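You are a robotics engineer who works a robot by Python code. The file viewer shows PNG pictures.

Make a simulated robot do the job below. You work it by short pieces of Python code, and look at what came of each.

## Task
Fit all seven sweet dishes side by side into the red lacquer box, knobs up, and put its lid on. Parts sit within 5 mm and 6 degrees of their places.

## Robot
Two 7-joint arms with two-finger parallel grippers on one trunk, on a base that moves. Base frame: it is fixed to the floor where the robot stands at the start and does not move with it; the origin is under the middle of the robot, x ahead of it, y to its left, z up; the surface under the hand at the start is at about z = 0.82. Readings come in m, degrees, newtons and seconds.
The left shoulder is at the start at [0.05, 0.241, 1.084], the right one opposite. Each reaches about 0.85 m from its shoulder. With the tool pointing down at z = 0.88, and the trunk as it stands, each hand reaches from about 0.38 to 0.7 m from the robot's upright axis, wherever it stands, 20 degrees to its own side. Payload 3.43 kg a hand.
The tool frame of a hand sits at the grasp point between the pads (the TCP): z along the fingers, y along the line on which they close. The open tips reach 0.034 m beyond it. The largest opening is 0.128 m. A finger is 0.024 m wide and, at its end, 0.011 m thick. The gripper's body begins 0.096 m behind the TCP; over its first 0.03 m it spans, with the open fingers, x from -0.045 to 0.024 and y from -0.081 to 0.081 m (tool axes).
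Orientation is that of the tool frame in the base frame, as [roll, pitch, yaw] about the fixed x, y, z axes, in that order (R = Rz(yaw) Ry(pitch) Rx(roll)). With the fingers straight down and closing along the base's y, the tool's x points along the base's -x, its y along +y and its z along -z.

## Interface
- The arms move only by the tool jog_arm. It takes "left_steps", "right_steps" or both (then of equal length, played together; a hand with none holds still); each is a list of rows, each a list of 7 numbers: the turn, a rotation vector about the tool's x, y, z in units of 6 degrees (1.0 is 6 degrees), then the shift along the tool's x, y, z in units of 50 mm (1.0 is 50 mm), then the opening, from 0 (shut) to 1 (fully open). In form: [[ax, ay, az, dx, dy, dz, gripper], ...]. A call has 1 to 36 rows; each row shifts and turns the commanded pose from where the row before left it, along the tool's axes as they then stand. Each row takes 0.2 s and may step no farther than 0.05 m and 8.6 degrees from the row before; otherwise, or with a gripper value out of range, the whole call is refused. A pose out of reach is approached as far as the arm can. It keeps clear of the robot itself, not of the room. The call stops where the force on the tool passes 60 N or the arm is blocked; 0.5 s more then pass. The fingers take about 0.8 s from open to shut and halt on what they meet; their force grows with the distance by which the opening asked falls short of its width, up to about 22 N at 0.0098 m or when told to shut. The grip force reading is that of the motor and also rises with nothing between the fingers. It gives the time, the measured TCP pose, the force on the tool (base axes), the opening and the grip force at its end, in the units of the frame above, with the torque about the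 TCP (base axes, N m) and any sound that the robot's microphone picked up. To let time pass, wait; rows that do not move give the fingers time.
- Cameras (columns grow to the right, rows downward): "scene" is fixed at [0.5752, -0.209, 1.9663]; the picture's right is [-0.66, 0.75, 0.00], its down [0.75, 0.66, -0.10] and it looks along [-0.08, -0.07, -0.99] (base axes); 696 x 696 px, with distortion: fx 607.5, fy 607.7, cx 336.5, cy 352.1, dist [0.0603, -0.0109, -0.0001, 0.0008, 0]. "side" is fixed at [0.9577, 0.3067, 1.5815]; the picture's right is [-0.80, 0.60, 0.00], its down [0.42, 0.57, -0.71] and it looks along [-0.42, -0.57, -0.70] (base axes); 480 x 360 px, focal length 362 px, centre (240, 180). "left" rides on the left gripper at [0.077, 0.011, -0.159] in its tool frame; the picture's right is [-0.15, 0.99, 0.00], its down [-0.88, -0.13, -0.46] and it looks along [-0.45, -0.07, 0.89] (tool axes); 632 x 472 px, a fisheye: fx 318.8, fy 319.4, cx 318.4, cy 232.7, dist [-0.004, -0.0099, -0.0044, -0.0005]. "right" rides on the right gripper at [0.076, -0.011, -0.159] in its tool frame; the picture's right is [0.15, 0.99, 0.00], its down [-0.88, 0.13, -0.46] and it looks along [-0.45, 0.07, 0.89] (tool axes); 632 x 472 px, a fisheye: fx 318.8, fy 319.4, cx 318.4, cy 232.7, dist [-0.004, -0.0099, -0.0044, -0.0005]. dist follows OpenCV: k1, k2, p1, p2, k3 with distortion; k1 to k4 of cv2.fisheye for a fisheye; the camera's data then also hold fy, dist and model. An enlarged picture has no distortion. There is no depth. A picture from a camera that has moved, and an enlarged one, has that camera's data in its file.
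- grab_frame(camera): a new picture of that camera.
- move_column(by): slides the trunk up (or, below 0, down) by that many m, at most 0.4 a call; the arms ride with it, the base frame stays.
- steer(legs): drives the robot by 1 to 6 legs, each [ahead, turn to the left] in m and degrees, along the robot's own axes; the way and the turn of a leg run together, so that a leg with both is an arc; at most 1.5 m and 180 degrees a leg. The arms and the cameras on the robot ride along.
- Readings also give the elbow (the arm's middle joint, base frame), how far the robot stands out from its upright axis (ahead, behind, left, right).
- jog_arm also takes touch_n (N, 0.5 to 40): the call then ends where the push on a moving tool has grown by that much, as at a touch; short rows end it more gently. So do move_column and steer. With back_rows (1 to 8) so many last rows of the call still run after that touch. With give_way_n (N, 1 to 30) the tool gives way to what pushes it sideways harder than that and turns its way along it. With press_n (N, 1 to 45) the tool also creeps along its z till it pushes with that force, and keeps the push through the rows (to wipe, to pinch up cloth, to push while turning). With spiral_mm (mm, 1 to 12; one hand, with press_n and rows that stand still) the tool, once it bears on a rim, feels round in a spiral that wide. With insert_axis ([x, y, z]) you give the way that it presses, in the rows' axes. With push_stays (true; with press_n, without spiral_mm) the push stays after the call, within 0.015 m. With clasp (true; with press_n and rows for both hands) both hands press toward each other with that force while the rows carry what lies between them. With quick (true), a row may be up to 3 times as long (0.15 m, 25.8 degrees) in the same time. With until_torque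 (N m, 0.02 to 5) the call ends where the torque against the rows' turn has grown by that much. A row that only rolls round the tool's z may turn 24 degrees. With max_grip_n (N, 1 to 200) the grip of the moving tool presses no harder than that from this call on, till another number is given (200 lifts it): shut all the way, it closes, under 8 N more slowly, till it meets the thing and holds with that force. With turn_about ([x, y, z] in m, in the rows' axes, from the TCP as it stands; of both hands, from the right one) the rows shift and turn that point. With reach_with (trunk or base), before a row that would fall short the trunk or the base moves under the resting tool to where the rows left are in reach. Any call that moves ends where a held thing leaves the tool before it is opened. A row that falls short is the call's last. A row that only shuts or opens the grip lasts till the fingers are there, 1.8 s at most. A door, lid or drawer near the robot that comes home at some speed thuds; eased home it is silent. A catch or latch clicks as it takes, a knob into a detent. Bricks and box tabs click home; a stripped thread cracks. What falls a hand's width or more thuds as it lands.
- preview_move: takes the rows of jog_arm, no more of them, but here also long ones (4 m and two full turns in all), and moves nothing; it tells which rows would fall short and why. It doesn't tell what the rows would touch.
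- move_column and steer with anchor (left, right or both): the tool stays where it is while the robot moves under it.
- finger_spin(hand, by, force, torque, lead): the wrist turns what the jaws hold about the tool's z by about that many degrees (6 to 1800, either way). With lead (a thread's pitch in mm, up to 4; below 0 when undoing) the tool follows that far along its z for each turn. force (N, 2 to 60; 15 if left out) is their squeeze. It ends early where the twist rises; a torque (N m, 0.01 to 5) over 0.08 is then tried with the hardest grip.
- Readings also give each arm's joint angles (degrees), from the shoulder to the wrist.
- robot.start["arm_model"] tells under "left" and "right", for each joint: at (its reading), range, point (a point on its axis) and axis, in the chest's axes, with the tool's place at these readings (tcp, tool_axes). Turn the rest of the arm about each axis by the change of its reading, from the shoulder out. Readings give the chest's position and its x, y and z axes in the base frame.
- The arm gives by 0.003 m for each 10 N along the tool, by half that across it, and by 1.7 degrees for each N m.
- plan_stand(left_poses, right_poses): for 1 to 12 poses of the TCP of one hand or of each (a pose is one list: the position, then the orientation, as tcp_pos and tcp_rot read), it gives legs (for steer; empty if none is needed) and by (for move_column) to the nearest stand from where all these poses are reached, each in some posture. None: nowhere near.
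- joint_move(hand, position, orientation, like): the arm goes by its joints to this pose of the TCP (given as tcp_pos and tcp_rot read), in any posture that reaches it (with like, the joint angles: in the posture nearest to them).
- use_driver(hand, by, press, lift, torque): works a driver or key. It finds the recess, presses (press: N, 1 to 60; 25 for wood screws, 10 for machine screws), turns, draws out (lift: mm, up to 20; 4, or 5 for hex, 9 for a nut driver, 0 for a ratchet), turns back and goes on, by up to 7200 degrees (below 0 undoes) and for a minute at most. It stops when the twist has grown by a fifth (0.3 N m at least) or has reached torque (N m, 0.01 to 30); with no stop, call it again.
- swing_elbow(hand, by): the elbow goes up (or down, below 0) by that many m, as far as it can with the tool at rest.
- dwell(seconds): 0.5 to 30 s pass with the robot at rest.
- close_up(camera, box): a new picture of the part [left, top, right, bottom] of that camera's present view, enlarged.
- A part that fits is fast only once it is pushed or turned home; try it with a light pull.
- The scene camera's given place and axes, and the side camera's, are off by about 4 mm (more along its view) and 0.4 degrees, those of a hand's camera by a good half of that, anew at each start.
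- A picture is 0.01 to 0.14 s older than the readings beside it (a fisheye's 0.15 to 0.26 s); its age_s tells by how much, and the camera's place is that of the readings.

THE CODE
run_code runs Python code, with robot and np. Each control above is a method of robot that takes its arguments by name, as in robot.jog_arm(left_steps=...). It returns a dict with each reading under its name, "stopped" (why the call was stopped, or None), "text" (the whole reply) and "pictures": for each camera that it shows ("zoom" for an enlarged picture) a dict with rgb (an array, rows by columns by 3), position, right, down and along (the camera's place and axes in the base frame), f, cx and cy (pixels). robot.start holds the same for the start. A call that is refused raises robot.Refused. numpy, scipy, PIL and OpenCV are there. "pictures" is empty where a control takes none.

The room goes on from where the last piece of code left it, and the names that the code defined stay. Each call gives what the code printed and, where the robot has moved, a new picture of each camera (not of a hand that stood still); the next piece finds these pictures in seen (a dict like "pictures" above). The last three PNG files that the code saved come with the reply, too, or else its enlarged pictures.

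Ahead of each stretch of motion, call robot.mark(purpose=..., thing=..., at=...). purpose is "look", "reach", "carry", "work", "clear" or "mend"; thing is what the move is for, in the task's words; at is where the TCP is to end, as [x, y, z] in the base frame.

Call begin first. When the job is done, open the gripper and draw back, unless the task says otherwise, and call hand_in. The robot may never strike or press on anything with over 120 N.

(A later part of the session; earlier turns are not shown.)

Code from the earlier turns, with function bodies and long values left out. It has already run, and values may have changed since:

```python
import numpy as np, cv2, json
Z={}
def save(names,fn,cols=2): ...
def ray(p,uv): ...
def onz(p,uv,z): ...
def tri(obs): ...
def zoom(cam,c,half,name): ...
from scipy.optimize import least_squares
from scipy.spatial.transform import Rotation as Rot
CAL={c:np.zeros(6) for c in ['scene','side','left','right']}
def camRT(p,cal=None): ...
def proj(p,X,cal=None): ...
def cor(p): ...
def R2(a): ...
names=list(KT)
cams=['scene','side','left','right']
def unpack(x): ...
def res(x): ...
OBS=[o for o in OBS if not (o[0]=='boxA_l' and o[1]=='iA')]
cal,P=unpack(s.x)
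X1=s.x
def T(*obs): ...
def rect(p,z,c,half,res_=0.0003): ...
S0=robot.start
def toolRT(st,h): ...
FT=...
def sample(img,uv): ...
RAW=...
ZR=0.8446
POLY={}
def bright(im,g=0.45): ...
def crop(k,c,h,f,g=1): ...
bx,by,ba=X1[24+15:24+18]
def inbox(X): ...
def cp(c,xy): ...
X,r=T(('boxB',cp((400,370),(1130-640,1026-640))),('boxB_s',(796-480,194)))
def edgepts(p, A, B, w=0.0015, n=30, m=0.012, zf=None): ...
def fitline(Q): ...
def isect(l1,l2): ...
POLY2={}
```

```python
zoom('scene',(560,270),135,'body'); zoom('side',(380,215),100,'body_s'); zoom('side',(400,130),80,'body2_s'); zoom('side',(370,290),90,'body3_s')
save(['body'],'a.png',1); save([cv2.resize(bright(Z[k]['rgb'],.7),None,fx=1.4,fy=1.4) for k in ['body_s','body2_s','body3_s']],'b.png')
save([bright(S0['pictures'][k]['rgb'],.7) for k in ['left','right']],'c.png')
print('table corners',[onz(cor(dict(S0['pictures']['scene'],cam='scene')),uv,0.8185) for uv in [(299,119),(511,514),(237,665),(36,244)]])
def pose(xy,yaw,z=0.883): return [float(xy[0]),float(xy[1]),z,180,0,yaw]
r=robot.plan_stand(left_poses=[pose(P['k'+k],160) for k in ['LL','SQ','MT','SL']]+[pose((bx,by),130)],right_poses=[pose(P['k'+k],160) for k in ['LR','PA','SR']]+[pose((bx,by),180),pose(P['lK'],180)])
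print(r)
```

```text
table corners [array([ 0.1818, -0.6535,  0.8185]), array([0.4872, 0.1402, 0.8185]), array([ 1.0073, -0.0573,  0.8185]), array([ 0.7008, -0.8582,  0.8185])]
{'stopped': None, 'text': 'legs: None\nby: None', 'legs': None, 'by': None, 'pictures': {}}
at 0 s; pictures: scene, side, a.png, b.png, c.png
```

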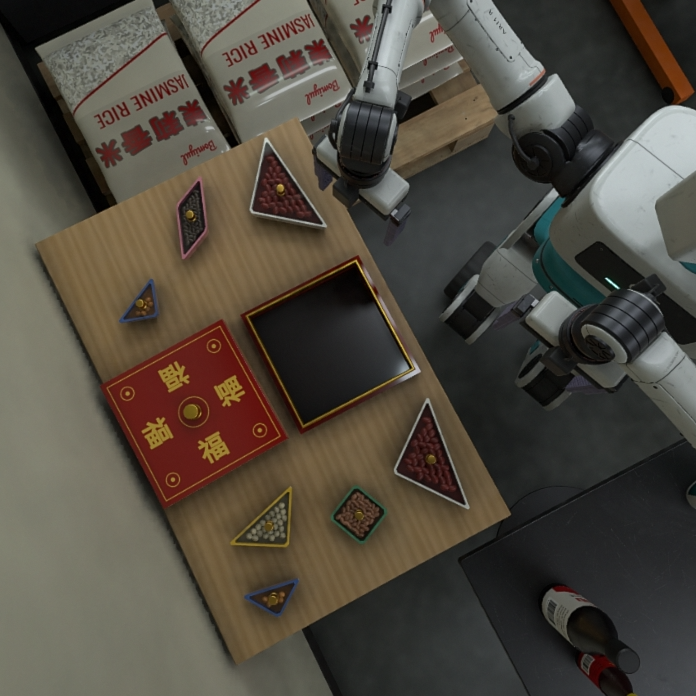

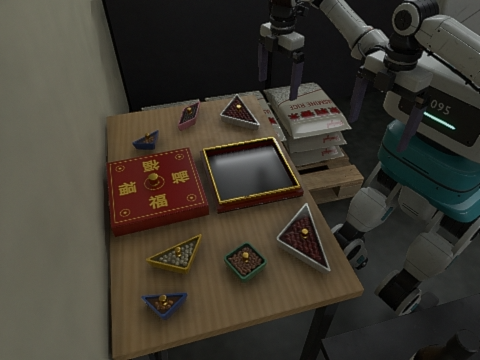

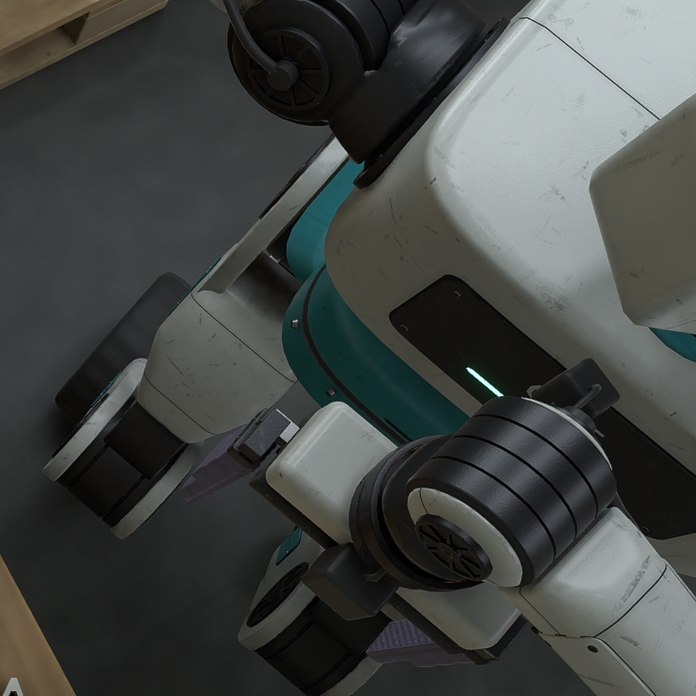

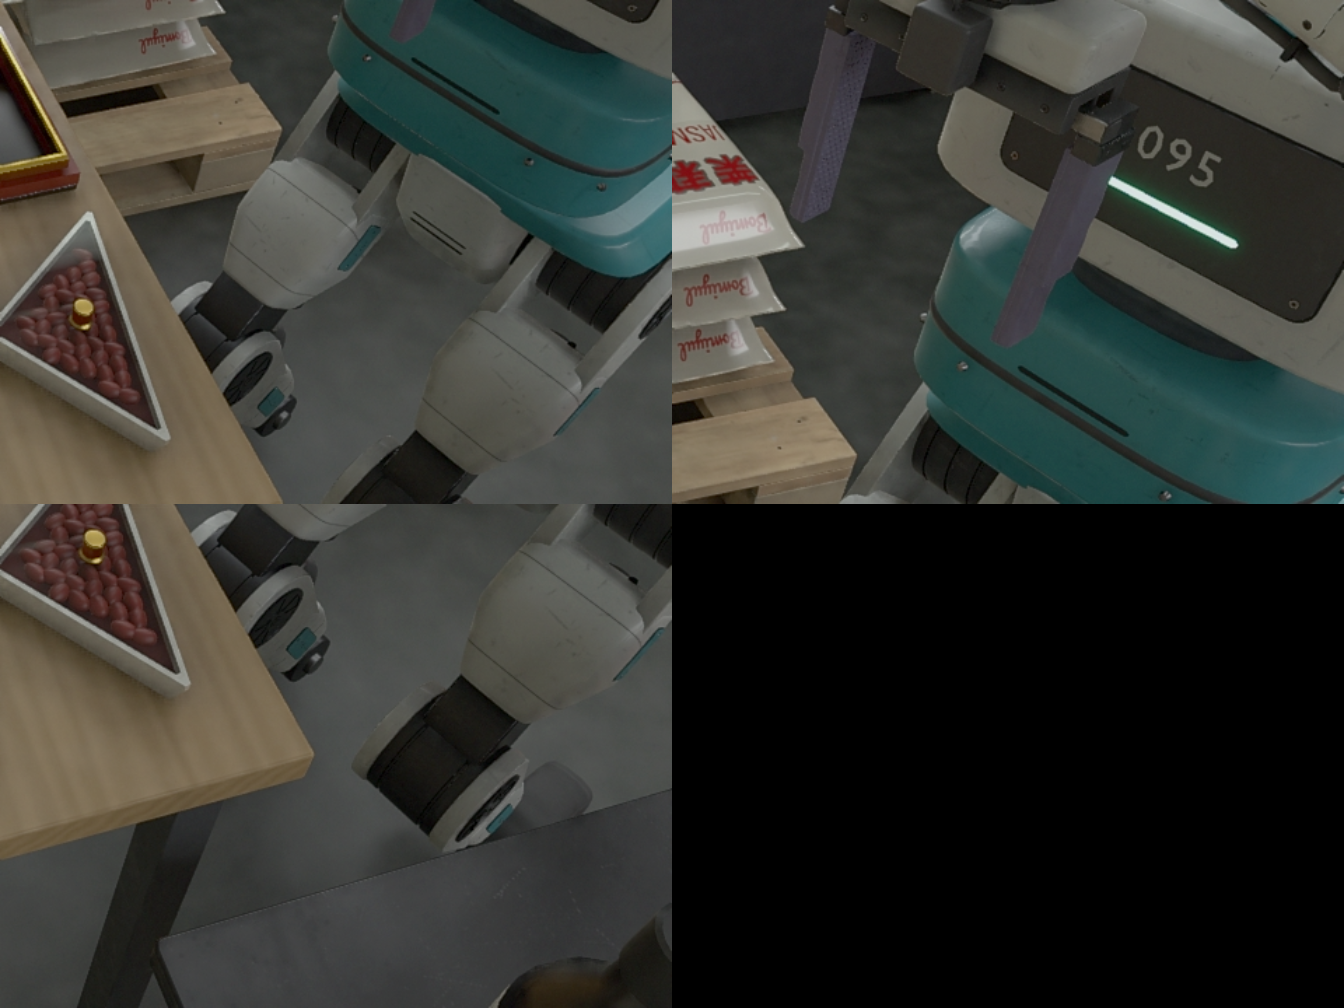

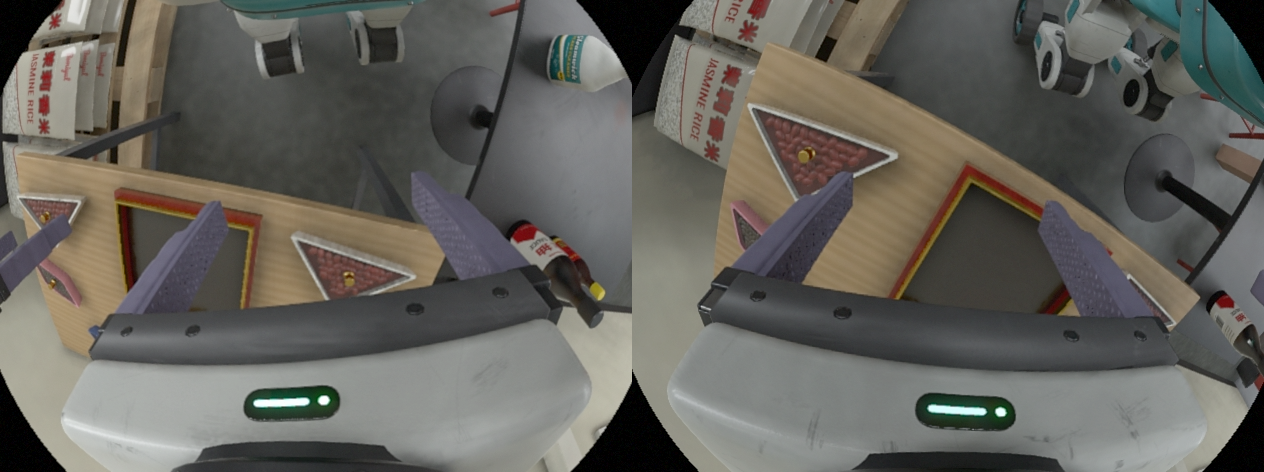

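```python
for k in ['left','right','scene','side']: Z['0'+k]=dict(S0['pictures'][k],cam=k)
print('waist screw',T(('body',(331,393)),('body2_s',((963-672)/1.4,367/1.4))))
print('waist screw2',T(('body',(295,324)),('body2_s',((923-672)/1.4,318/1.4))))
print('chest screw',T(('body',(404,328)),('body2_s',((1014-672)/1.4,156/1.4))))
print('knee R',T(('body',(82,505)),('0left',(283,75)),('0right',(433,95))))
print('leg foot L',onz(cor(Z['0left']),(362,147),0),'R',onz(cor(Z['0left']),(178,117),0))
print('other table corner',T(('0scene',(459,560)),('body3_s',(160/1.4,(940-504)/1.4))))
print('disc',[onz(cor(Z['0left']),uv,0.01) for uv in [(431,115),(470,66),(470,163)]])
def Rtool(yaw,tilt=0): return (Rot.from_euler('z',yaw,degrees=True)*Rot.from_euler('x',180,degrees=True)*Rot.from_euler('y',tilt,degrees=True)).as_matrix()
def mkrows(R,t,poses):
    rows=[]
    for R1,t1,g in poses:
        rv=Rot.from_matrix(R.T@R1).as_rotvec(degrees=True)/6; d=R.T@(np.array(t1)-t)/0.05
        rows.append([float(v) for v in (*rv,*d,g)]); R,t=R1,np.array(t1)
    return rows
import time
R,t=toolRT(S0,'left')
for tgt in [(0.3,0,0.888),(0.3,-0.08,0.888),(0.27,0.2,0.888),(0.65,0.3,0.883),(0.68,0.3,0.883)]:
    t0=time.time(); r=robot.preview_move(left_steps=mkrows(R,t,[(Rtool(180),tgt,1)])); print(tgt,r['text'],time.time()-t0)
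```

```text
waist screw (array([ 0.1385, -0.078 ,  0.8809]), array([0.0006, 0.0006]))
waist screw2 (array([ 0.1177, -0.1283,  0.8813]), array([0.0002, 0.0002]))
chest screw (array([ 0.1479, -0.0915,  1.0499]), array([0., 0.]))
knee R (array([ 0.1959, -0.1312,  0.4021]), array([0.0043, 0.0032, 0.0024]))
leg foot L [0.5079 0.088  0.    ] R [ 0.2484 -0.6344  0.    ]
other table corner (array([0.613 , 0.1493, 0.7311]), array([0.0028, 0.0028]))
disc [array([0.4017, 0.3808, 0.01  ]), array([0.203 , 0.5714, 0.01  ]), array([0.6187, 0.5544, 0.01  ])]
(0.3, 0, 0.888) every row is in reach 0.13033151626586914
(0.3, -0.08, 0.888) every row is in reach 0.12639784812927246
(0.27, 0.2, 0.888) every row is in reach 0.1315162181854248
(0.65, 0.3, 0.883) every row is in reach 0.14167499542236328
(0.68, 0.3, 0.883) left hand would fall short: row 1 (row 1: joint 7 at its end (1 is at the shoulder); short by 0.036 m and 0.0 degrees; no clear posture reaches the last pose from here; it does with the base 0.1 m ahead and 0.0 to the left; it does with the tool turned by [21.0, -21.0, 0.0] degrees about the base axes; with reach_with the robot looks for a place from which the rows are in reach) 0.566180944442749
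at 0 s; pictures: scene, side
```

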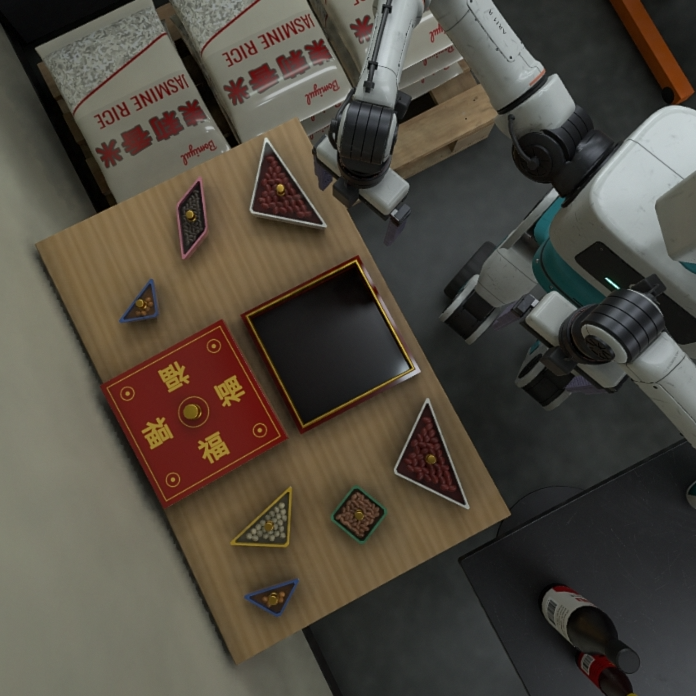

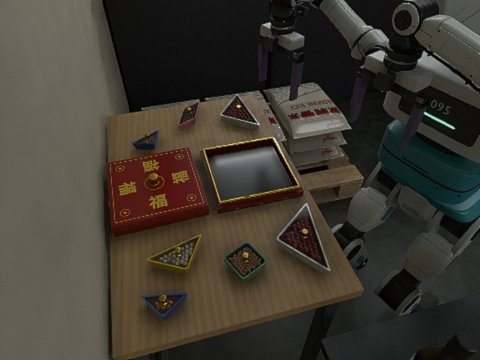

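```python
U=0.055
LAY={'LR':[(0,0),(4,0),(2,2)],'LL':[(0,4),(0,0),(2,2)],'MT':[(2,4),(4,2),(4,4)],'SQ':[(2,2),(3,1),(4,2),(3,3)],'SR':[(4,0),(4,2),(3,1)],'SL':[(3,3),(1,3),(2,2)],'PA':[(1,3),(3,3),(2,4),(0,4)]}
def inset(V,g):
    n=len(V); Ls=[]
    for i in range(n):
        d=V[(i+1)%n]-V[i]; d=d/np.linalg.norm(d); Ls.append((V[i]+g*np.array([-d[1],d[0]]),d))
    return np.array([isect(Ls[i-1],Ls[i]) for i in range(n)])
SHAPE={};SLOT={}
for k,v in LAY.items():
    V=(np.array(v,float)-2)*U; SLOT[k]=V.mean(0); SHAPE[k]=inset(V-V.mean(0),0.0005)
# dish angle = rotation of its layout shape (so the goal angle is the box angle)
first={'LR':-104.6,'LL':-118.95,'SR':6.7,'MT':-5.9,'SL':-31.9,'PA':49.3,'SQ':-87.1}
def wrap(a): return (a+180)%360-180
DP={}
for k in LAY:
    d=SHAPE[k][1]-SHAPE[k][0]; DP[k]=np.r_[P['k'+k][:2],wrap(first[k]-np.degrees(np.arctan2(d[1],d[0])))]
    print(k,DP[k],'turn',wrap(ba-DP[k][2]),SLOT[k])
def Rg(psi,tilt=0): return Rtool(180+psi,tilt)
print(Rg(0,10))
def tcp_for(knob_xy,ztip,R): return np.r_[knob_xy,ztip]-R[:,2]*0.034
def test(h,seq,u0,v0):
    o=R2(ba)@np.array([u0,v0]); f=lambda xy:R2(-ba)@(np.array(xy)-o)
    poses=[]
    for k,psi,tilt,dl in seq:
        a=f(DP[k][:2] if k!='lid' else P['lK'][:2]); b=f(np.array([bx,by])+(R2(ba)@SLOT[k] if k!='lid' else 0))
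        z0,z1=(0.85,0.856) if k!='lid' else (0.864,0.884)
        Ra=Rg(psi,tilt);Rb=Rg(psi+dl,tilt);Rm=Rg(psi+dl/2,tilt)
        poses+=[(Ra,tcp_for(a,z0+.04,Ra),.3),(Ra,tcp_for(a,z0,Ra),.3),(Ra,tcp_for(a,z0+.08,Ra),.3),(Rm,tcp_for((a+b)/2,z0+.09,Rm),.3),(Rb,tcp_for(b,z1+.07,Rb),.3),(Rb,tcp_for(b,z1,Rb),.3),(Rb,tcp_for(b,z1+.05,Rb),.3)]
    R,t=toolRT(S0,h); r=robot.preview_move(**{h+'_steps':mkrows(R,t,poses)}); print(h,u0,v0,r['text'])
test('left',[('LL',-20,0,8),('MT',30,0,-60),('SQ',-10,0,21),('SL',15,10,191)],0.205,0)
test('left',[('LL',45,0,8),('MT',70,0,-60),('SQ',70,0,21),('SL',160,-10,-169)],0.205,0)
test('right',[('LR',-10,0,84),('PA',50,0,-70),('SR',-10,8,62),('lid',15,8,-2)],0.205,0)
```

```text
LR [   0.3196   -0.5737 -104.6   ] turn 83.62395129592835 [ 0.     -0.0733]
LL [  0.5113  -0.0367 -28.95  ] turn 7.9739512959283445 [-0.0733  0.    ]
MT [ 0.7895 -0.1753 39.1   ] turn -60.07604870407164 [0.0733 0.0733]
SQ [  0.6701  -0.0686 -42.1   ] turn 21.12395129592835 [0.055 0.   ]
SR [  0.6516  -0.619  -83.3   ] turn 62.32395129592834 [ 0.0917 -0.055 ]
SL [  0.8746  -0.0873 148.1   ] turn -169.07604870407167 [0.     0.0367]
PA [ 0.4686 -0.6651 49.3   ] turn -70.27604870407163 [-0.0275  0.0825]
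[[-0.9848  0.     -0.1736]
 [ 0.      1.      0.    ]
 [ 0.1736  0.     -0.9848]]
left 0.205 0 left hand would fall short: row 22, 23, 24, 25 (row 22: the arm is stretched; short by 0.049 m and 1.0 degrees; another posture of the arm reaches the last pose; with reach_with the robot looks for a place from which the rows are in reach)
left 0.205 0 left hand would fall short: row 22, 23, 24, 25 (row 22: the arm is stretched; short by 0.051 m and 8.0 degrees; another posture of the arm reaches the last pose; with reach_with the robot looks for a place from which the rows are in reach)
right 0.205 0 right hand would fall short: row 12, 13, 14, 15, 16, 17, 18, 22, 23, 24, 25, 26 (row 12: the arm would meet the other arm; short by 0.107 m and 17.0 degrees; another posture of the arm reaches the last pose; with reach_with the robot looks for a place from which the rows are in reach)
at 0 s; pictures: scene, side
```

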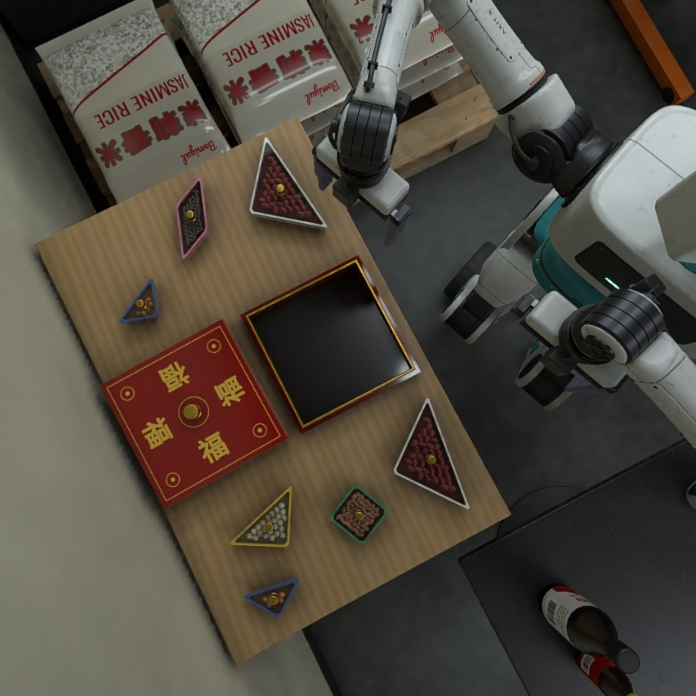

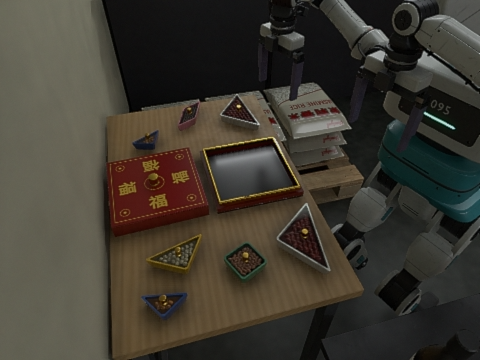

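```python
def Rg(psi,tilt=0): return Rtool(180+psi,-tilt)
def test(h,seq,u0,v0):
    o=R2(ba)@np.array([u0,v0]); f=lambda xy:R2(-ba)@(np.array(xy)-o)
    poses=[]
    for k,psi,tilt,dl in seq:
        a=f(DP[k][:2] if k!='lid' else P['lK'][:2]); b=f(np.array([bx,by])+(R2(ba)@SLOT[k] if k!='lid' else 0))
        z0,z1=(0.85,0.856) if k!='lid' else (0.864,0.884)
        Ra=Rg(psi,tilt);Rb=Rg(psi+dl,tilt);Rm=Rg(psi+dl/2,tilt)
        poses+=[(Ra,tcp_for(a,z0+.04,Ra),.3),(Ra,tcp_for(a,z0,Ra),.3),(Ra,tcp_for(a,z0+.08,Ra),.3),(Rm,tcp_for((a+b)/2,z0+.09,Rm),.3),(Rb,tcp_for(b,z1+.07,Rb),.3),(Rb,tcp_for(b,z1,Rb),.3),(Rb,tcp_for(b,z1+.05,Rb),.3)]
    R,t=toolRT(S0,h); kw={h+'_steps':mkrows(R,t,poses)}
    if h=='right': kw['left_steps']=mkrows(*toolRT(S0,'left'),[(Rg(30),(0.55,0.15,0.95),1)]*len(poses))
    r=robot.preview_move(**kw); print(h,u0,v0,r['text'])
for u0 in (0.205,0.19):
    test('left',[('LL',-20,0,8),('MT',30,5,-60),('SQ',-10,0,21),('SL',15,12,191)],u0,0.01)
    test('left',[('LL',45,0,8),('MT',70,0,-60),('SQ',70,0,21),('SL',160,-12,-169)],u0,0.01)
    test('right',[('LR',-10,0,84),('PA',50,0,-70),('SR',-10,10,62),('lid',15,10,-2)],u0,0.01)
print('bottle top',T(('0scene',(628,657)),('0left',(595,318))))
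```

```text
left 0.205 0.01 every row is in reach
left 0.205 0.01 every row is in reach
right 0.205 0.01 right hand would fall short: row 12, 13, 14, 15, 22, 23, 24, 25 (row 12: joint 1, 2 at its end (1 is at the shoulder); short by 0.051 m and 8.0 degrees; the last pose is in reach with the trunk moved by -0.1 m; with reach_with the robot looks for a place from which the rows are in reach)
left 0.19 0.01 every row is in reach
left 0.19 0.01 every row is in reach
right 0.19 0.01 right hand would fall short: row 12, 13, 14, 15, 22, 23, 24, 25 (row 12: joint 1, 2 at its end (1 is at the shoulder); short by 0.053 m and 8.0 degrees; the last pose is in reach with the trunk moved by -0.1 m; with reach_with the robot looks for a place from which the rows are in reach)
bottle top (array([0.545 , 0.3303, 1.0148]), array([0.0001, 0.0001]))
at 0 s; pictures: scene, side
```

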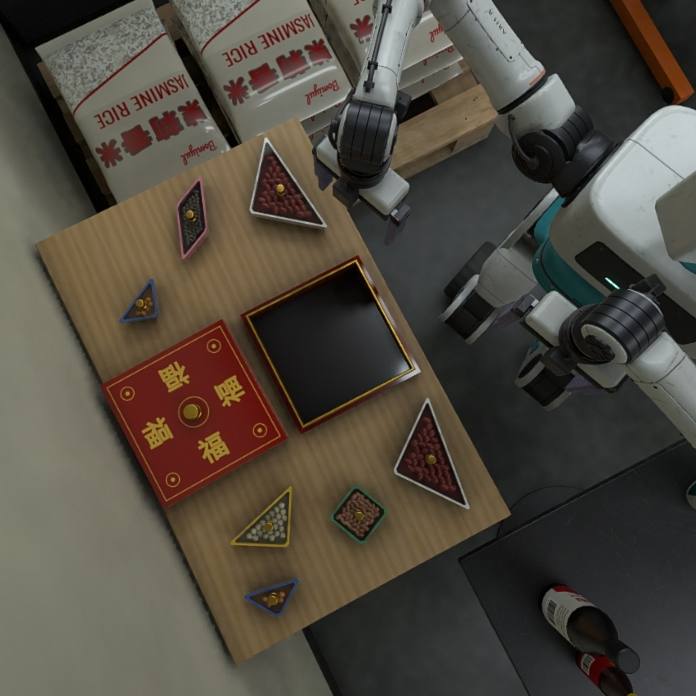

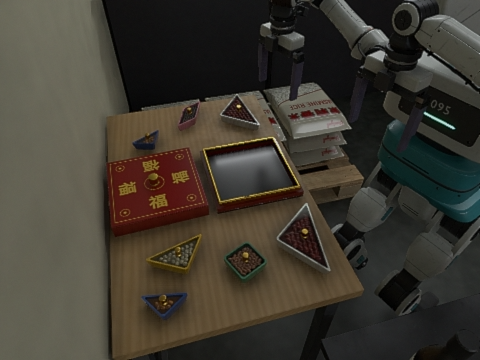

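```python
AM=S0['arm_model']
def fk(h,q):
    m=AM[h]; R=np.eye(3); t=np.zeros(3); pts=[]
    for i in range(7):
        a=np.array(m['axis'][i]); a=a/np.linalg.norm(a); p=np.array(m['point'][i]); pts.append(R@p+t)
        Ri=Rot.from_rotvec(a*np.radians(q[i]-m['at'][i])).as_matrix()
        t=t+R@(p-Ri@p); R=R@Ri
    return R@np.array(m['tool_axes']).T,R@np.array(m['tcp'])+t,np.array(pts)
def ik(h,R,t,q0,ez=None):
    lo,hi=np.array(AM[h]['range']).T
    def f(q):
        R1,t1,pts=fk(h,q)
        return np.r_[(t1-t)*1000,Rot.from_matrix(R.T@R1).as_rotvec(degrees=True)*5,(q-q0)*0.002,0 if ez is None else (pts[3][2]-ez)*30]
    s=least_squares(f,np.clip(q0,lo+1,hi-1),bounds=(lo,hi)); return s.x,np.linalg.norm(s.fun[:6])
q=np.array([125,60,-90,115,115,-100,30.])
for tg,psi,tl in [((0.304,-0.421,0.94),-10,0),((0.354,-0.195,0.89),74,0),((0.476,-0.453,0.884),50,0),((0.3265,-0.04,0.89),-20,0),((0.624,-0.344,0.884),-10,10),((0.624,-0.122,0.9),15,10)]:
    q,e=ik('right',Rg(psi,tl),np.array(tg)-[0,0,1.0842],q,0.12); print(q.round(0),round(e,2),fk('right',q)[2][3])
    if tg[0]==0.304: qR=q.copy()
qa=np.array(AM['right']['at'])
for s_ in np.linspace(0,1,6):
    R,t,pts=fk('right',qa+(qR-qa)*s_); print(t+[0,0,1.0842],R[:,2],pts[3])
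for ez in (0.04,0.08):
    q2,e=ik('right',Rg(-10,0),np.array((0.304,-0.421,0.94))-[0,0,1.0842],qR,ez); print(q2.round(0),e)
    for s_ in np.linspace(0,1,5):
        R,t,pts=fk('right',qa+(q2-qa)*s_); print(t+[0,0,1.0842],R[:,2],pts[3])
```

```text
[ 21. 114. -16. 123. 112. -83.  34.] 0.0 [ 0.0239 -0.5266  0.1199]
[-54. 132.  58. 127. 107. -74.  -4.] 0.0 [ 0.2351 -0.4598  0.1202]
[-44. 125.  27.  85. 117. -72. -39.] 0.0 [ 0.1899 -0.4913  0.1199]
[-66. 147.  76. 127. 106. -72. 109.] 46.76 [ 0.2992 -0.3938  0.1056]
[-65. 147.  43.  62. 120. -65.  27.] 0.03 [ 0.2977 -0.3985  0.1019]
[-66. 147.  63.  86. 105. -62.  33.] 71.51 [ 0.3001 -0.3951  0.1014]
[ 0.2968 -0.4053  1.0388] [ 0.0001  0.0002 -1.    ] [ 0.033  -0.5288  0.1161]
[ 0.3015 -0.4083  1.0192] [-0.0004 -0.0015 -1.    ] [ 0.0315 -0.5284  0.117 ]
[ 0.3045 -0.4115  0.9993] [-0.0007 -0.0027 -1.    ] [ 0.0298 -0.5279  0.1178]
[ 0.306  -0.4148  0.9794] [-0.0007 -0.003  -1.    ] [ 0.028  -0.5275  0.1185]
[ 0.3058 -0.418   0.9596] [-0.0005 -0.0022 -1.    ] [ 0.0261 -0.527   0.1192]
[ 0.304 -0.421  0.94 ] [ 0.  0. -1.] [ 0.0239 -0.5266  0.1199]
[ 43.  99. -28. 123. 104. -99.  39.] 0.0001491699665339257
[ 0.2968 -0.4053  1.0388] [ 0.0001  0.0002 -1.    ] [ 0.033  -0.5288  0.1161]
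[ 0.2965 -0.4172  1.0142] [ 0.0013  0.0028 -1.    ] [ 0.0285 -0.5357  0.0964]
[ 0.2975 -0.4236  0.9889] [ 0.0007  0.0047 -1.    ] [ 0.0277 -0.5414  0.0767]
[ 0.3    -0.4246  0.9639] [-0.0002  0.0043 -1.    ] [ 0.0306 -0.5458  0.0578]
[ 0.304 -0.421  0.94 ] [-0. -0. -1.] [ 0.0369 -0.5489  0.0401]
[ 28. 106. -18. 123. 108. -91.  37.] 2.1896931446475697e-05
[ 0.2968 -0.4053  1.0388] [ 0.0001  0.0002 -1.    ] [ 0.033  -0.5288  0.1161]
[ 0.3003 -0.4123  1.0144] [ 0.0004 -0.0014 -1.    ] [ 0.031  -0.5321  0.1072]
[ 0.3026 -0.4174  0.9896] [ 0.0003 -0.0022 -1.    ] [ 0.0296 -0.5352  0.0982]
[ 0.3038 -0.4203  0.9647] [ 0.0001 -0.0019 -1.    ] [ 0.0287 -0.538   0.0891]
[ 0.304 -0.421  0.94 ] [ 0. -0. -1.] [ 0.0284 -0.5406  0.08  ]
at 0 s; pictures: none, as the robot has not moved
```

```python
def ikj(h,R,t,q0,j,val):
    lo,hi=np.array(AM[h]['range']).T
    def f(q):
        R1,t1,pts=fk(h,q)
        return np.r_[(t1-t)*1000,Rot.from_matrix(R.T@R1).as_rotvec(degrees=True)*5,(q-q0)*0.002,(q[j]-val)*0.1]
    s=least_squares(f,np.clip(q0,lo+1,hi-1),bounds=(lo,hi)); return s.x,np.linalg.norm(s.fun[:6])
for dz in (0,0.06):
  for tg in [(0.304,-0.421,0.925)]:
    q=qR.copy()
    for v in (110,100,95,90,85,80,75,70):
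        q,e=ikj('right',Rg(-10,0),np.array(tg)-[0,0,1.0842+dz],q,1,v); print(dz,q.round(0),round(e,2),fk('right',q)[2][3])
for tg,psi,tl in [((0.354,-0.195,0.94),74,0),((0.476,-0.453,0.92),50,0),((0.3265,-0.04,0.89),-20,0),((0.624,-0.344,0.884),-10,10),((0.624,-0.122,0.9),15,10)]:
  for ez in (0.05,0.12):
    q,e=ik('right',Rg(psi,tl),np.array(tg)-[0,0,1.0842],np.array([100,40,-90,100,110,-90,0.]),ez); print(tg,q.round(0),round(e,2),fk('right',q)[2][3])
```

```text
0 [ 24. 110. -19. 124. 108. -85.  36.] 0.0 [ 0.0266 -0.5347  0.0988]
0 [ 42. 100. -30. 124. 103. -95.  39.] 0.0 [ 0.0336 -0.5482  0.0444]
0 [  75.   95.  -60.  124.  100. -102.   40.] 0.0 [ 0.0408 -0.5514  0.0128]
0 [ 103.   95.  -87.  124.   99. -104.   41.] 0.01 [ 0.0445 -0.5518 -0.0001]
0 [ 107.   95.  -90.  124.   98. -105.   41.] 0.03 [ 0.0449 -0.5518 -0.0014]
0 [ 107.   95.  -90.  124.   98. -105.   41.] 0.04 [ 0.045  -0.5518 -0.0015]
0 [ 107.   95.  -90.  124.   98. -105.   41.] 0.05 [ 0.045  -0.5518 -0.0015]
0 [ 107.   95.  -90.  124.   98. -105.   41.] 0.07 [ 0.045  -0.5518 -0.0015]
0.06 [ 17. 110. -25. 126. 102. -73.  37.] 0.0 [ 0.0384 -0.5354  0.099 ]
0.06 [ 43. 100. -44. 126.  96. -85.  39.] 0.0 [ 0.0329 -0.5488  0.0397]
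0.06 [ 85.  97. -82. 126.  92. -92.  40.] 0.0 [ 0.0334 -0.5513  0.0045]
0.06 [ 93.  97. -90. 126.  92. -93.  40.] 0.02 [ 0.0337 -0.5514 -0.0007]
0.06 [ 94.  97. -90. 126.  92. -93.  40.] 0.03 [ 0.0338 -0.5514 -0.001 ]
0.06 [ 94.  97. -90. 126.  92. -93.  40.] 0.05 [ 0.0338 -0.5514 -0.0011]
0.06 [ 94.  97. -90. 126.  92. -93.  40.] 0.06 [ 0.0338 -0.5514 -0.0011]
0.06 [ 94.  97. -90. 126.  92. -93.  40.] 0.07 [ 0.0338 -0.5514 -0.0011]
(0.354, -0.195, 0.94) [104.  52. -86. 124. 105. -97.  -1.] 0.0 [ 0.2497 -0.4738  0.05  ]
(0.354, -0.195, 0.94) [ 126.   50. -112.  124.  112.  -83.   -5.] 0.0 [ 0.2274 -0.4662  0.1199]
(0.476, -0.453, 0.92) [ 113.   66. -109.   84.   99.  -94.  -34.] 0.0 [ 0.1831 -0.5174  0.0499]
(0.476, -0.453, 0.92) [ 137.   57. -147.   84.  115.  -79.  -38.] 0.0 [ 0.1822 -0.4958  0.119 ]
(0.3265, -0.04, 0.89) [100.  22. -91. 119.  99. -88. 116.] 0.0 [ 0.3402 -0.3402  0.05  ]
(0.3265, -0.04, 0.89) [ 115.   20. -105.  119.  108.  -74.  113.] 0.0 [ 0.3224 -0.3302  0.12  ]
(0.624, -0.344, 0.884) [ 103.   40. -109.   62.   98.  -77.   31.] 0.0 [ 0.2964 -0.4237  0.05  ]
(0.624, -0.344, 0.884) [ 119.   29. -147.   62.  130.  -61.   24.] 0.0 [ 0.2996 -0.3821  0.1198]
(0.624, -0.122, 0.9) [ 100.   18. -100.   60.   97.  -80.   27.] 0.0 [ 0.3471 -0.3171  0.05  ]
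(0.624, -0.122, 0.9) [ 115.   10. -133.   60.  129.  -64.   20.] 0.0 [ 0.3337 -0.2823  0.1198]
at 0 s; pictures: none, as the robot has not moved
```

```python
e=R2(-21)@(np.array(S0['left_tcp_pos'][:2])+[0.2,0])
robot.mark(purpose='reach',thing='large white triangular sweet dish (left)',at=[float(e[0]),float(e[1]),1.089])
st=robot.steer(legs=[[0,-21],[0.2,0]]); print(st['text'])
```

```text
time: 3.0
left_tcp_pos: [0.4476, -0.2272, 1.0904]
left_tcp_rot: [-179.9, 0.0, 159.1]
left_ft_force: [0.1, -0.1, 0.3]
left_ft_torque: [-0.03, -0.03, -0.01]
left_gripper_width: 0.1281
left_finger_force: 0.0
left_joint angles: [123.6, 3.5, -78.7, 91.3, -55.5, 100.5, -85.5]
left_elbow: [0.5568, 0.0427, 1.2609]
right_tcp_pos: [0.3182, -0.5561, 1.0391]
right_tcp_rot: [-180.0, 0.1, 159.1]
right_ft_force: [-0.4, 0.0, -0.7]
right_ft_torque: [0.04, 0.01, -0.01]
right_gripper_width: 0.128
right_finger_force: 0.0
right_joint angles: [18.2, 111.4, 7.2, 117.1, 120.8, -102.5, 28.4]
right_elbow: [0.029, -0.5755, 1.2]
trunk travel left (down, up): [-0.256, 0.145]
robot x, y, heading: [0.1842, -0.0708, -21.1]
stands out: [0.37, 0.28, 0.299, 0.6]
chest position: [0.1866, -0.0691, 1.0838]
chest axes: [[0.9337, -0.358, -0.0003], [0.358, 0.9337, 0.0], [0.0003, -0.0001, 1.0]]
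at 3 s; pictures: scene, right, left, side
```

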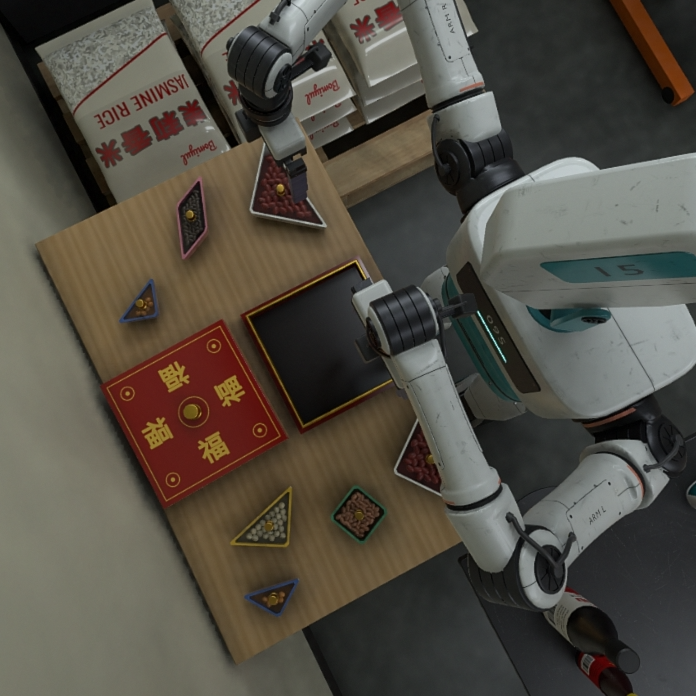

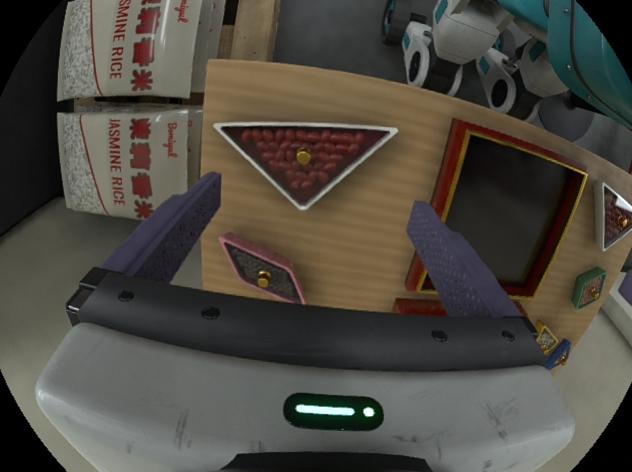

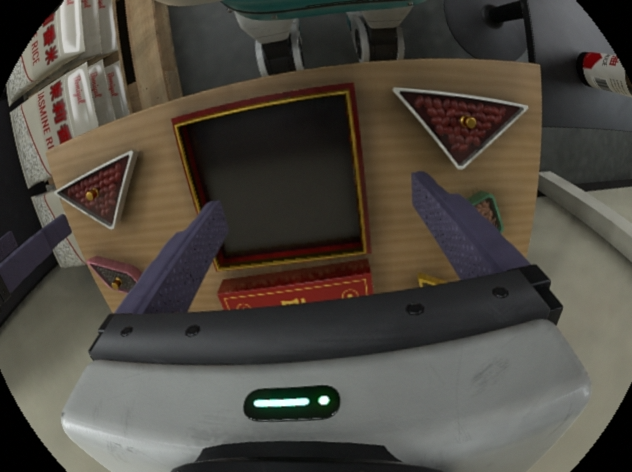

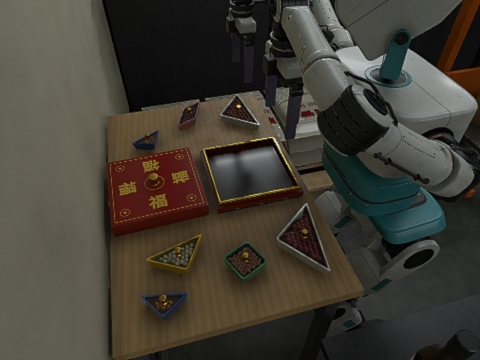

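```python
S1=st
def camintool(st,p,h):
    R,t=toolRT(st,h); Rc=np.array([p['right'],p['down'],p['along']]).T
    return R.T@(p['position']-t), Rot.from_matrix(R.T@Rc).as_euler('xyz',degrees=True)
for h in ('left','right'):
    print(h,camintool(S0,S0['pictures'][h],h),camintool(S1,seen[h],h))
zoom('left',(272,180),110,'1box_l'); zoom('left',(462,122),75,'1LL_l'); zoom('left',(100,220),80,'1LR_l')
zoom('right',(305,165),100,'1LR_r'); zoom('right',(500,210),100,'1box_r'); zoom('right',(262,270),50,'1PA_r')
print(Z['1box_l']['position'],seen['left']['position'])
def dishpoly(k,dp,z): 
    V=SHAPE[k]@R2(dp[2]).T+dp[:2]; return np.c_[V,np.full(len(V),z)]
def sq(c,a,h,z): return np.array([np.r_[np.array(c)+R2(a)@np.array(s)*h,z] for s in [(-1,-1),(1,-1),(1,1),(-1,1)]])
def circ(c,r,z): a=np.linspace(0,2*np.pi,24,endpoint=False); return np.c_[c[0]+r*np.cos(a),c[1]+r*np.sin(a),np.full(24,z)]
def draw(p,polys,g=0.8):
    im=np.ascontiguousarray(bright(p['rgb'],g)); R,t=camRT(p)
    for V in polys:
        if (((V-t)@R)[:,2]<0.03).any(): continue
        uv=proj(p,V)
        if np.abs(uv).max()>20000: continue
        cv2.polylines(im,[np.round(uv*16).astype(np.int32)],True,(0,255,255),1,cv2.LINE_AA,4)
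    return im
polys=[dishpoly(k,DP[k],ZR) for k in DP]+[circ(DP[k],0.007,0.8626) for k in DP]+[sq((bx,by),ba,0.1121,0.8527),sq((bx,by),ba,0.1247,0.8388)]
save([draw(Z[k],polys) for k in ['1box_l','1LL_l','1LR_r','1box_r']],'a.png')
save([draw(Z[k],polys) for k in ['1LR_l','1PA_r']],'b.png')
```

```text
left (array([ 0.0775,  0.0127, -0.1612]), array([-27.0539,   0.0502,  98.551 ])) (array([ 0.0772,  0.0099, -0.1592]), array([-27.0971,  -0.0775,  98.3437]))
right (array([ 0.077 , -0.0106, -0.1591]), array([-27.132 ,  -0.1552,  81.7187])) (array([ 0.0762, -0.0113, -0.1593]), array([-27.035 ,  -0.0048,  81.5846]))
[ 0.3791 -0.1901  1.2496] [ 0.3791 -0.1901  1.2496]
at 3 s; pictures: a.png, b.png
```

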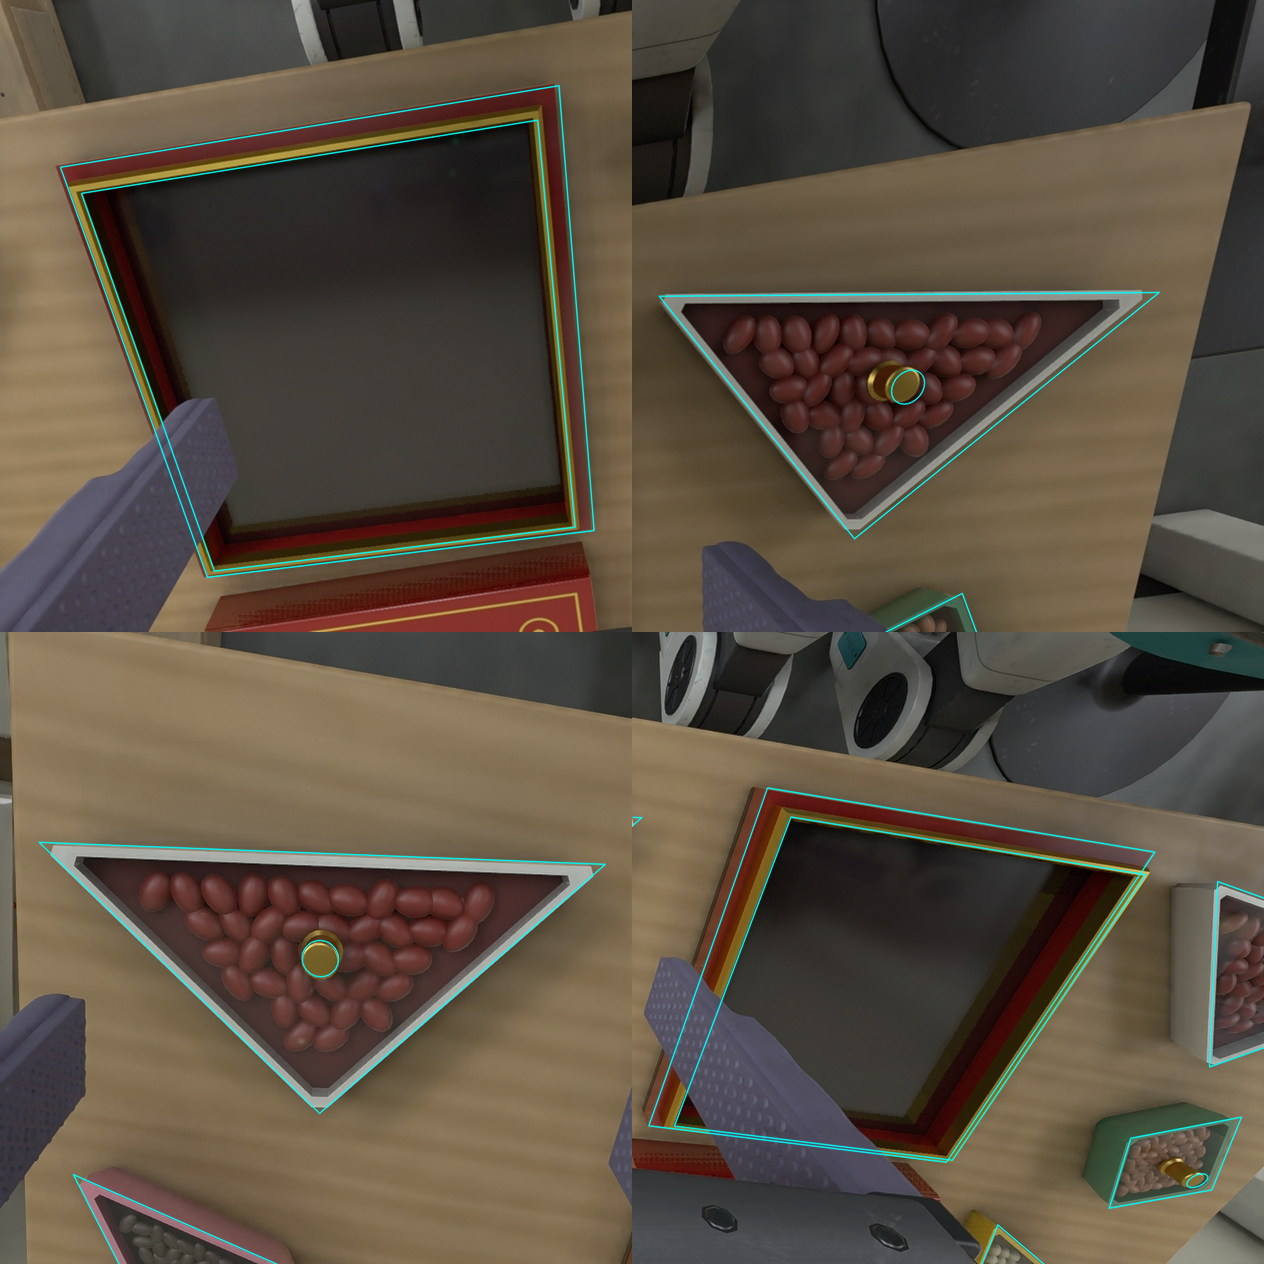

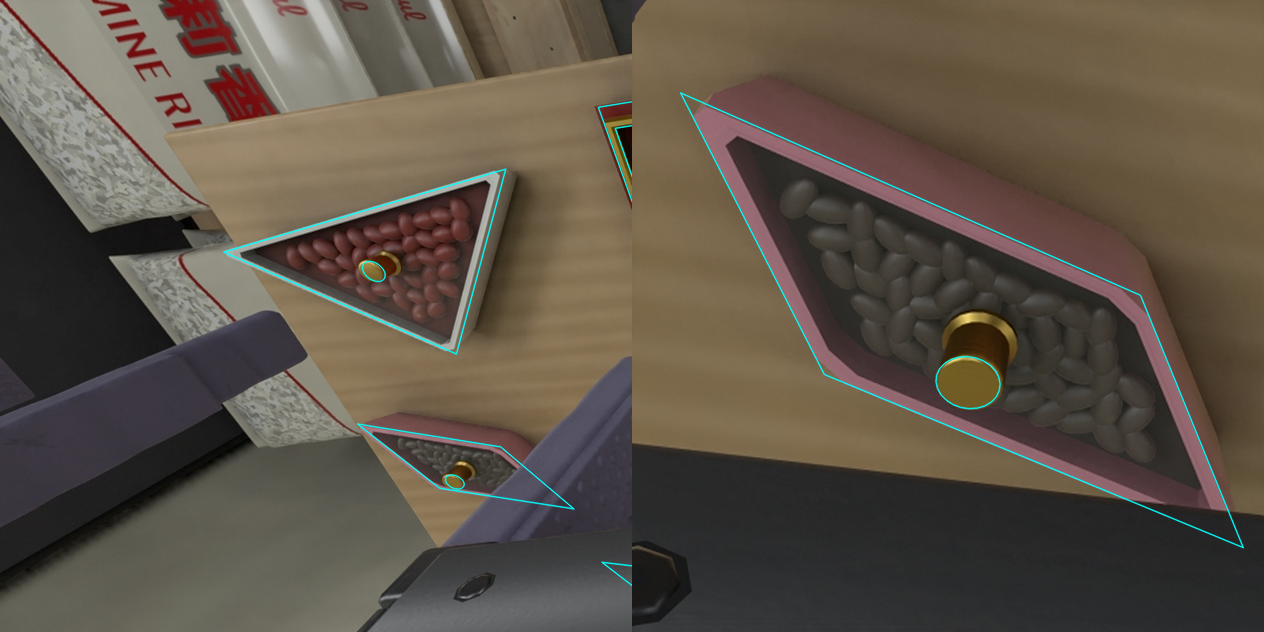

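```python
OBS+=[('1LL_l','kLL',(904-632,385)),('1box_l','pA',(57,167)),('1box_l','pB',(556,86)),('1box_l','pC',(591,530)),('1LR_l','kLR',(372,271)),('1LR_l','kPA',(454,482)),('1LR_r','kLR',(320,958-632)),('1PA_r','kPA',(968-632,383)),('1box_r','kSQ',(1194-632,1180-632))]
s=least_squares(res,X1,x_scale='jac'); cal,P=unpack(s.x); CAL.update(cal); X1=s.x
print(s.cost,s.x[24:])
from scipy.ndimage import gaussian_filter1d as gf
def meas_edge(p,A,B,w=0.001,m=0.01,n=40,ming=0.5,minfrac=0.3,score=None):
    # straight edge near the 3D segment A-B; returns two image points on it, or None
    L=np.linalg.norm(B-A); d=(B-A)/L; nrm=np.cross(d,[0,0,1.]); nrm/=np.linalg.norm(nrm)
    R,t=camRT(p); ts=np.linspace(m,L-m,200); Q=A+ts[:,None]*d
    H,W=p['rgb'].shape[:2]; uv=proj(p,Q)
    ok=(((Q-t)@R)[:,2]>0.05)&(uv[:,0]>12)&(uv[:,0]<W-12)&(uv[:,1]>12)&(uv[:,1]<H-12)
    if ok.sum()*(ts[1]-ts[0])<0.02: return None
    ts=np.linspace(ts[ok].min(),ts[ok].max(),n); ss=np.arange(-w-.0005,w+.0005+1e-9,0.00005)
    G=A+ts[:,None,None]*d+ss[None,:,None]*nrm
    uv=proj(p,G.reshape(-1,3)).reshape(n,-1,2)
    if 'blur' not in p: p['blur']=cv2.GaussianBlur(p['rgb'].astype(np.float32),(0,0),0.8)
    I=sample(p['blur'],uv); D=gf(I,3,axis=1,order=1,mode='nearest')
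    g=(np.linalg.norm(D,axis=2) if score is None else score(D))[:,10:-10]; s2=ss[10:-10]
    j=g.argmax(1); good=(g.max(1)>ming)&(j>0)&(j<len(s2)-1); y=s2[j]
    idx=np.where(good)[0]
    if len(idx)<n*minfrac: return None
    best=None; rng=np.random.default_rng(0)
    for _ in range(80):
        a,b=rng.choice(idx,2,replace=False); k=(y[b]-y[a])/(ts[b]-ts[a]); inl=good&(np.abs(y-y[a]-k*(ts-ts[a]))<0.00013)
        if best is None or inl.sum()>best.sum(): best=inl
    if best.sum()<n*minfrac: return None
    c=np.polyfit(ts[best],y[best],1); te=np.array([ts[best].min(),ts[best].max()])
    return proj(p,A+te[:,None]*d+np.polyval(c,te)[:,None]*nrm),best.mean()
def linedist(p,A,B,uv,cal=None):
    R,t=camRT(p,cal); n=np.cross((A-t)@R,(B-t)@R); n=n/np.hypot(n[0],n[1])
    return n[0]*(uv[:,0]-p['cx'])+n[1]*(uv[:,1]-p['cy'])+n[2]*p['f']
NOMV={k:(np.array(v,float)-np.mean(v,0)) for k,v in LAY.items()}
INS={k:(inset(NOMV[k],0.01)-NOMV[k])/0.01 for k in LAY}
def polys_of(x):
    y=x[24:]; out={}
    for i,k in enumerate(names):
        V=(NOMV[k]*y[36]+INS[k]*y[37])@R2(y[28+i]).T+y[2*i:2*i+2]; out[k]=np.c_[V,np.full(len(V),y[35])]
    out['bi']=sq(y[15:17],y[17],y[18],y[19]); out['bo']=sq(y[15:17],y[17],y[38],y[19]); out['bp']=sq(y[15:17],y[17],y[20],y[21])
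    return out
X2=np.r_[X1,[DP[k][2] for k in names],X1[24+14]-0.018,0.055,0.0005,X1[24+18]+0.0026]
def collect(x,pics,w=0.0007):
    E=[]; PL=polys_of(x)
    for pk in pics:
        for k,V in PL.items():
            for i in range(len(V)):
                r=meas_edge(Z[pk],V[i],V[(i+1)%len(V)],w=w,minfrac=0.5)
                if r is not None: E.append((pk,k,i,r[0]))
    return E
pics=[k for k in Z if 'dist' not in Z[k] and not k.startswith(('body','f1','f2','lid'))]
EO=collect(X2,pics); print(len(EO))
# nominal mounts
def meanmount(h):
    L=[camintool(s_,p_,h) for s_,p_ in MOUNTOBS[h]]
    return Rot.from_euler('xyz',np.mean([l[1] for l in L],0),degrees=True).as_matrix(),np.mean([l[0] for l in L]+[NOM[h]]*4,0)
NOM={'left':np.array([0.077,0.011,-0.159]),'right':np.array([0.076,-0.011,-0.159])}
MOUNTOBS={h:[(S0,S0['pictures'][h]),(S1,seen[h])] for h in NOM}
MOUNT={h:meanmount(h) for h in NOM}
def tool_from(p):
    Rm,tm=MOUNT[p['cam']]; R=np.array([p['right'],p['down'],p['along']],float).T; U_,_,Vt=np.linalg.svd(R); R=U_@Vt@Rm.T
    return R,np.array(p['position'])-R@tm
def res2(x):
    cal,P=unpack(x); PL=polys_of(x); r=[res(x)]
    for pk,k,i,uv in EO: V=PL[k]; r.append(linedist(Z[pk],V[i],V[(i+1)%len(V)],uv,cal)/0.6)
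    for k,uv,sg in FT:
        R,t=tool_from(Z[k]); r.append((proj(Z[k],t+R@np.array([0.0117*sg[0],0.0642*sg[1],0.034]),cal)[0]-uv)/5)
    return np.concatenate(r)
t0=time.time()
s=least_squares(res2,X2,x_scale='jac',loss='soft_l1',max_nfev=12); X2=s.x; cal,P=unpack(s.x); CAL.update(cal)
print(time.time()-t0,s.cost,len(s.fun),np.median(np.abs(s.fun)))
for c in cams: print(c,np.degrees(cal[c][:3]),cal[c][3:])
print(X2[24:]); print(s.fun[-16:]*5)
```

```text
23.067902096695914 [  0.3183  -0.5729   0.4676  -0.6642   0.6506  -0.6186   0.5104  -0.0355   0.6697  -0.0677   0.7891  -0.1746   0.8744  -0.0866   0.8621   0.4725
  -0.3119 -21.0183   0.1123   0.852    0.1249   0.8382   0.7303  -0.4112 -19.0076   0.0876   0.858    0.8822]
154
4.6568217277526855 94.1344619536814 466 0.36325485764334553
scene [ 0.4052  0.1345 -0.1031] [ 0.0005 -0.0038  0.0058]
side [-0.1558 -0.1232 -0.1506] [-0.0026  0.0018  0.0017]
left [-0.093  -0.1964  0.0218] [ 0.0016 -0.0006 -0.0027]
right [-0.0305  0.0903  0.052 ] [-0.0003  0.      0.    ]
[   0.3185   -0.5729    0.4679   -0.6641    0.6504   -0.6185    0.5108   -0.0357    0.6696   -0.0676    0.7892   -0.1747    0.8745   -0.0866
    0.8622    0.4726   -0.3119  -21.0367    0.1123    0.8524    0.1249    0.8383    0.7302   -0.4109  -19.018     0.0875    0.8585    0.8826
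 -104.6003   49.2231  -83.3776  -28.9771  -42.0748   39.0714  148.0913    0.8445    0.0552    0.0007    0.115 ]
[ 8.0425  2.0768  7.2222 -0.4613  5.6036  2.0003  6.2782  2.3773 10.2221 16.0864 10.1625 14.8748  2.087  17.9314  1.3471 16.6116]
at 3 s; pictures: none, as the robot has not moved
```

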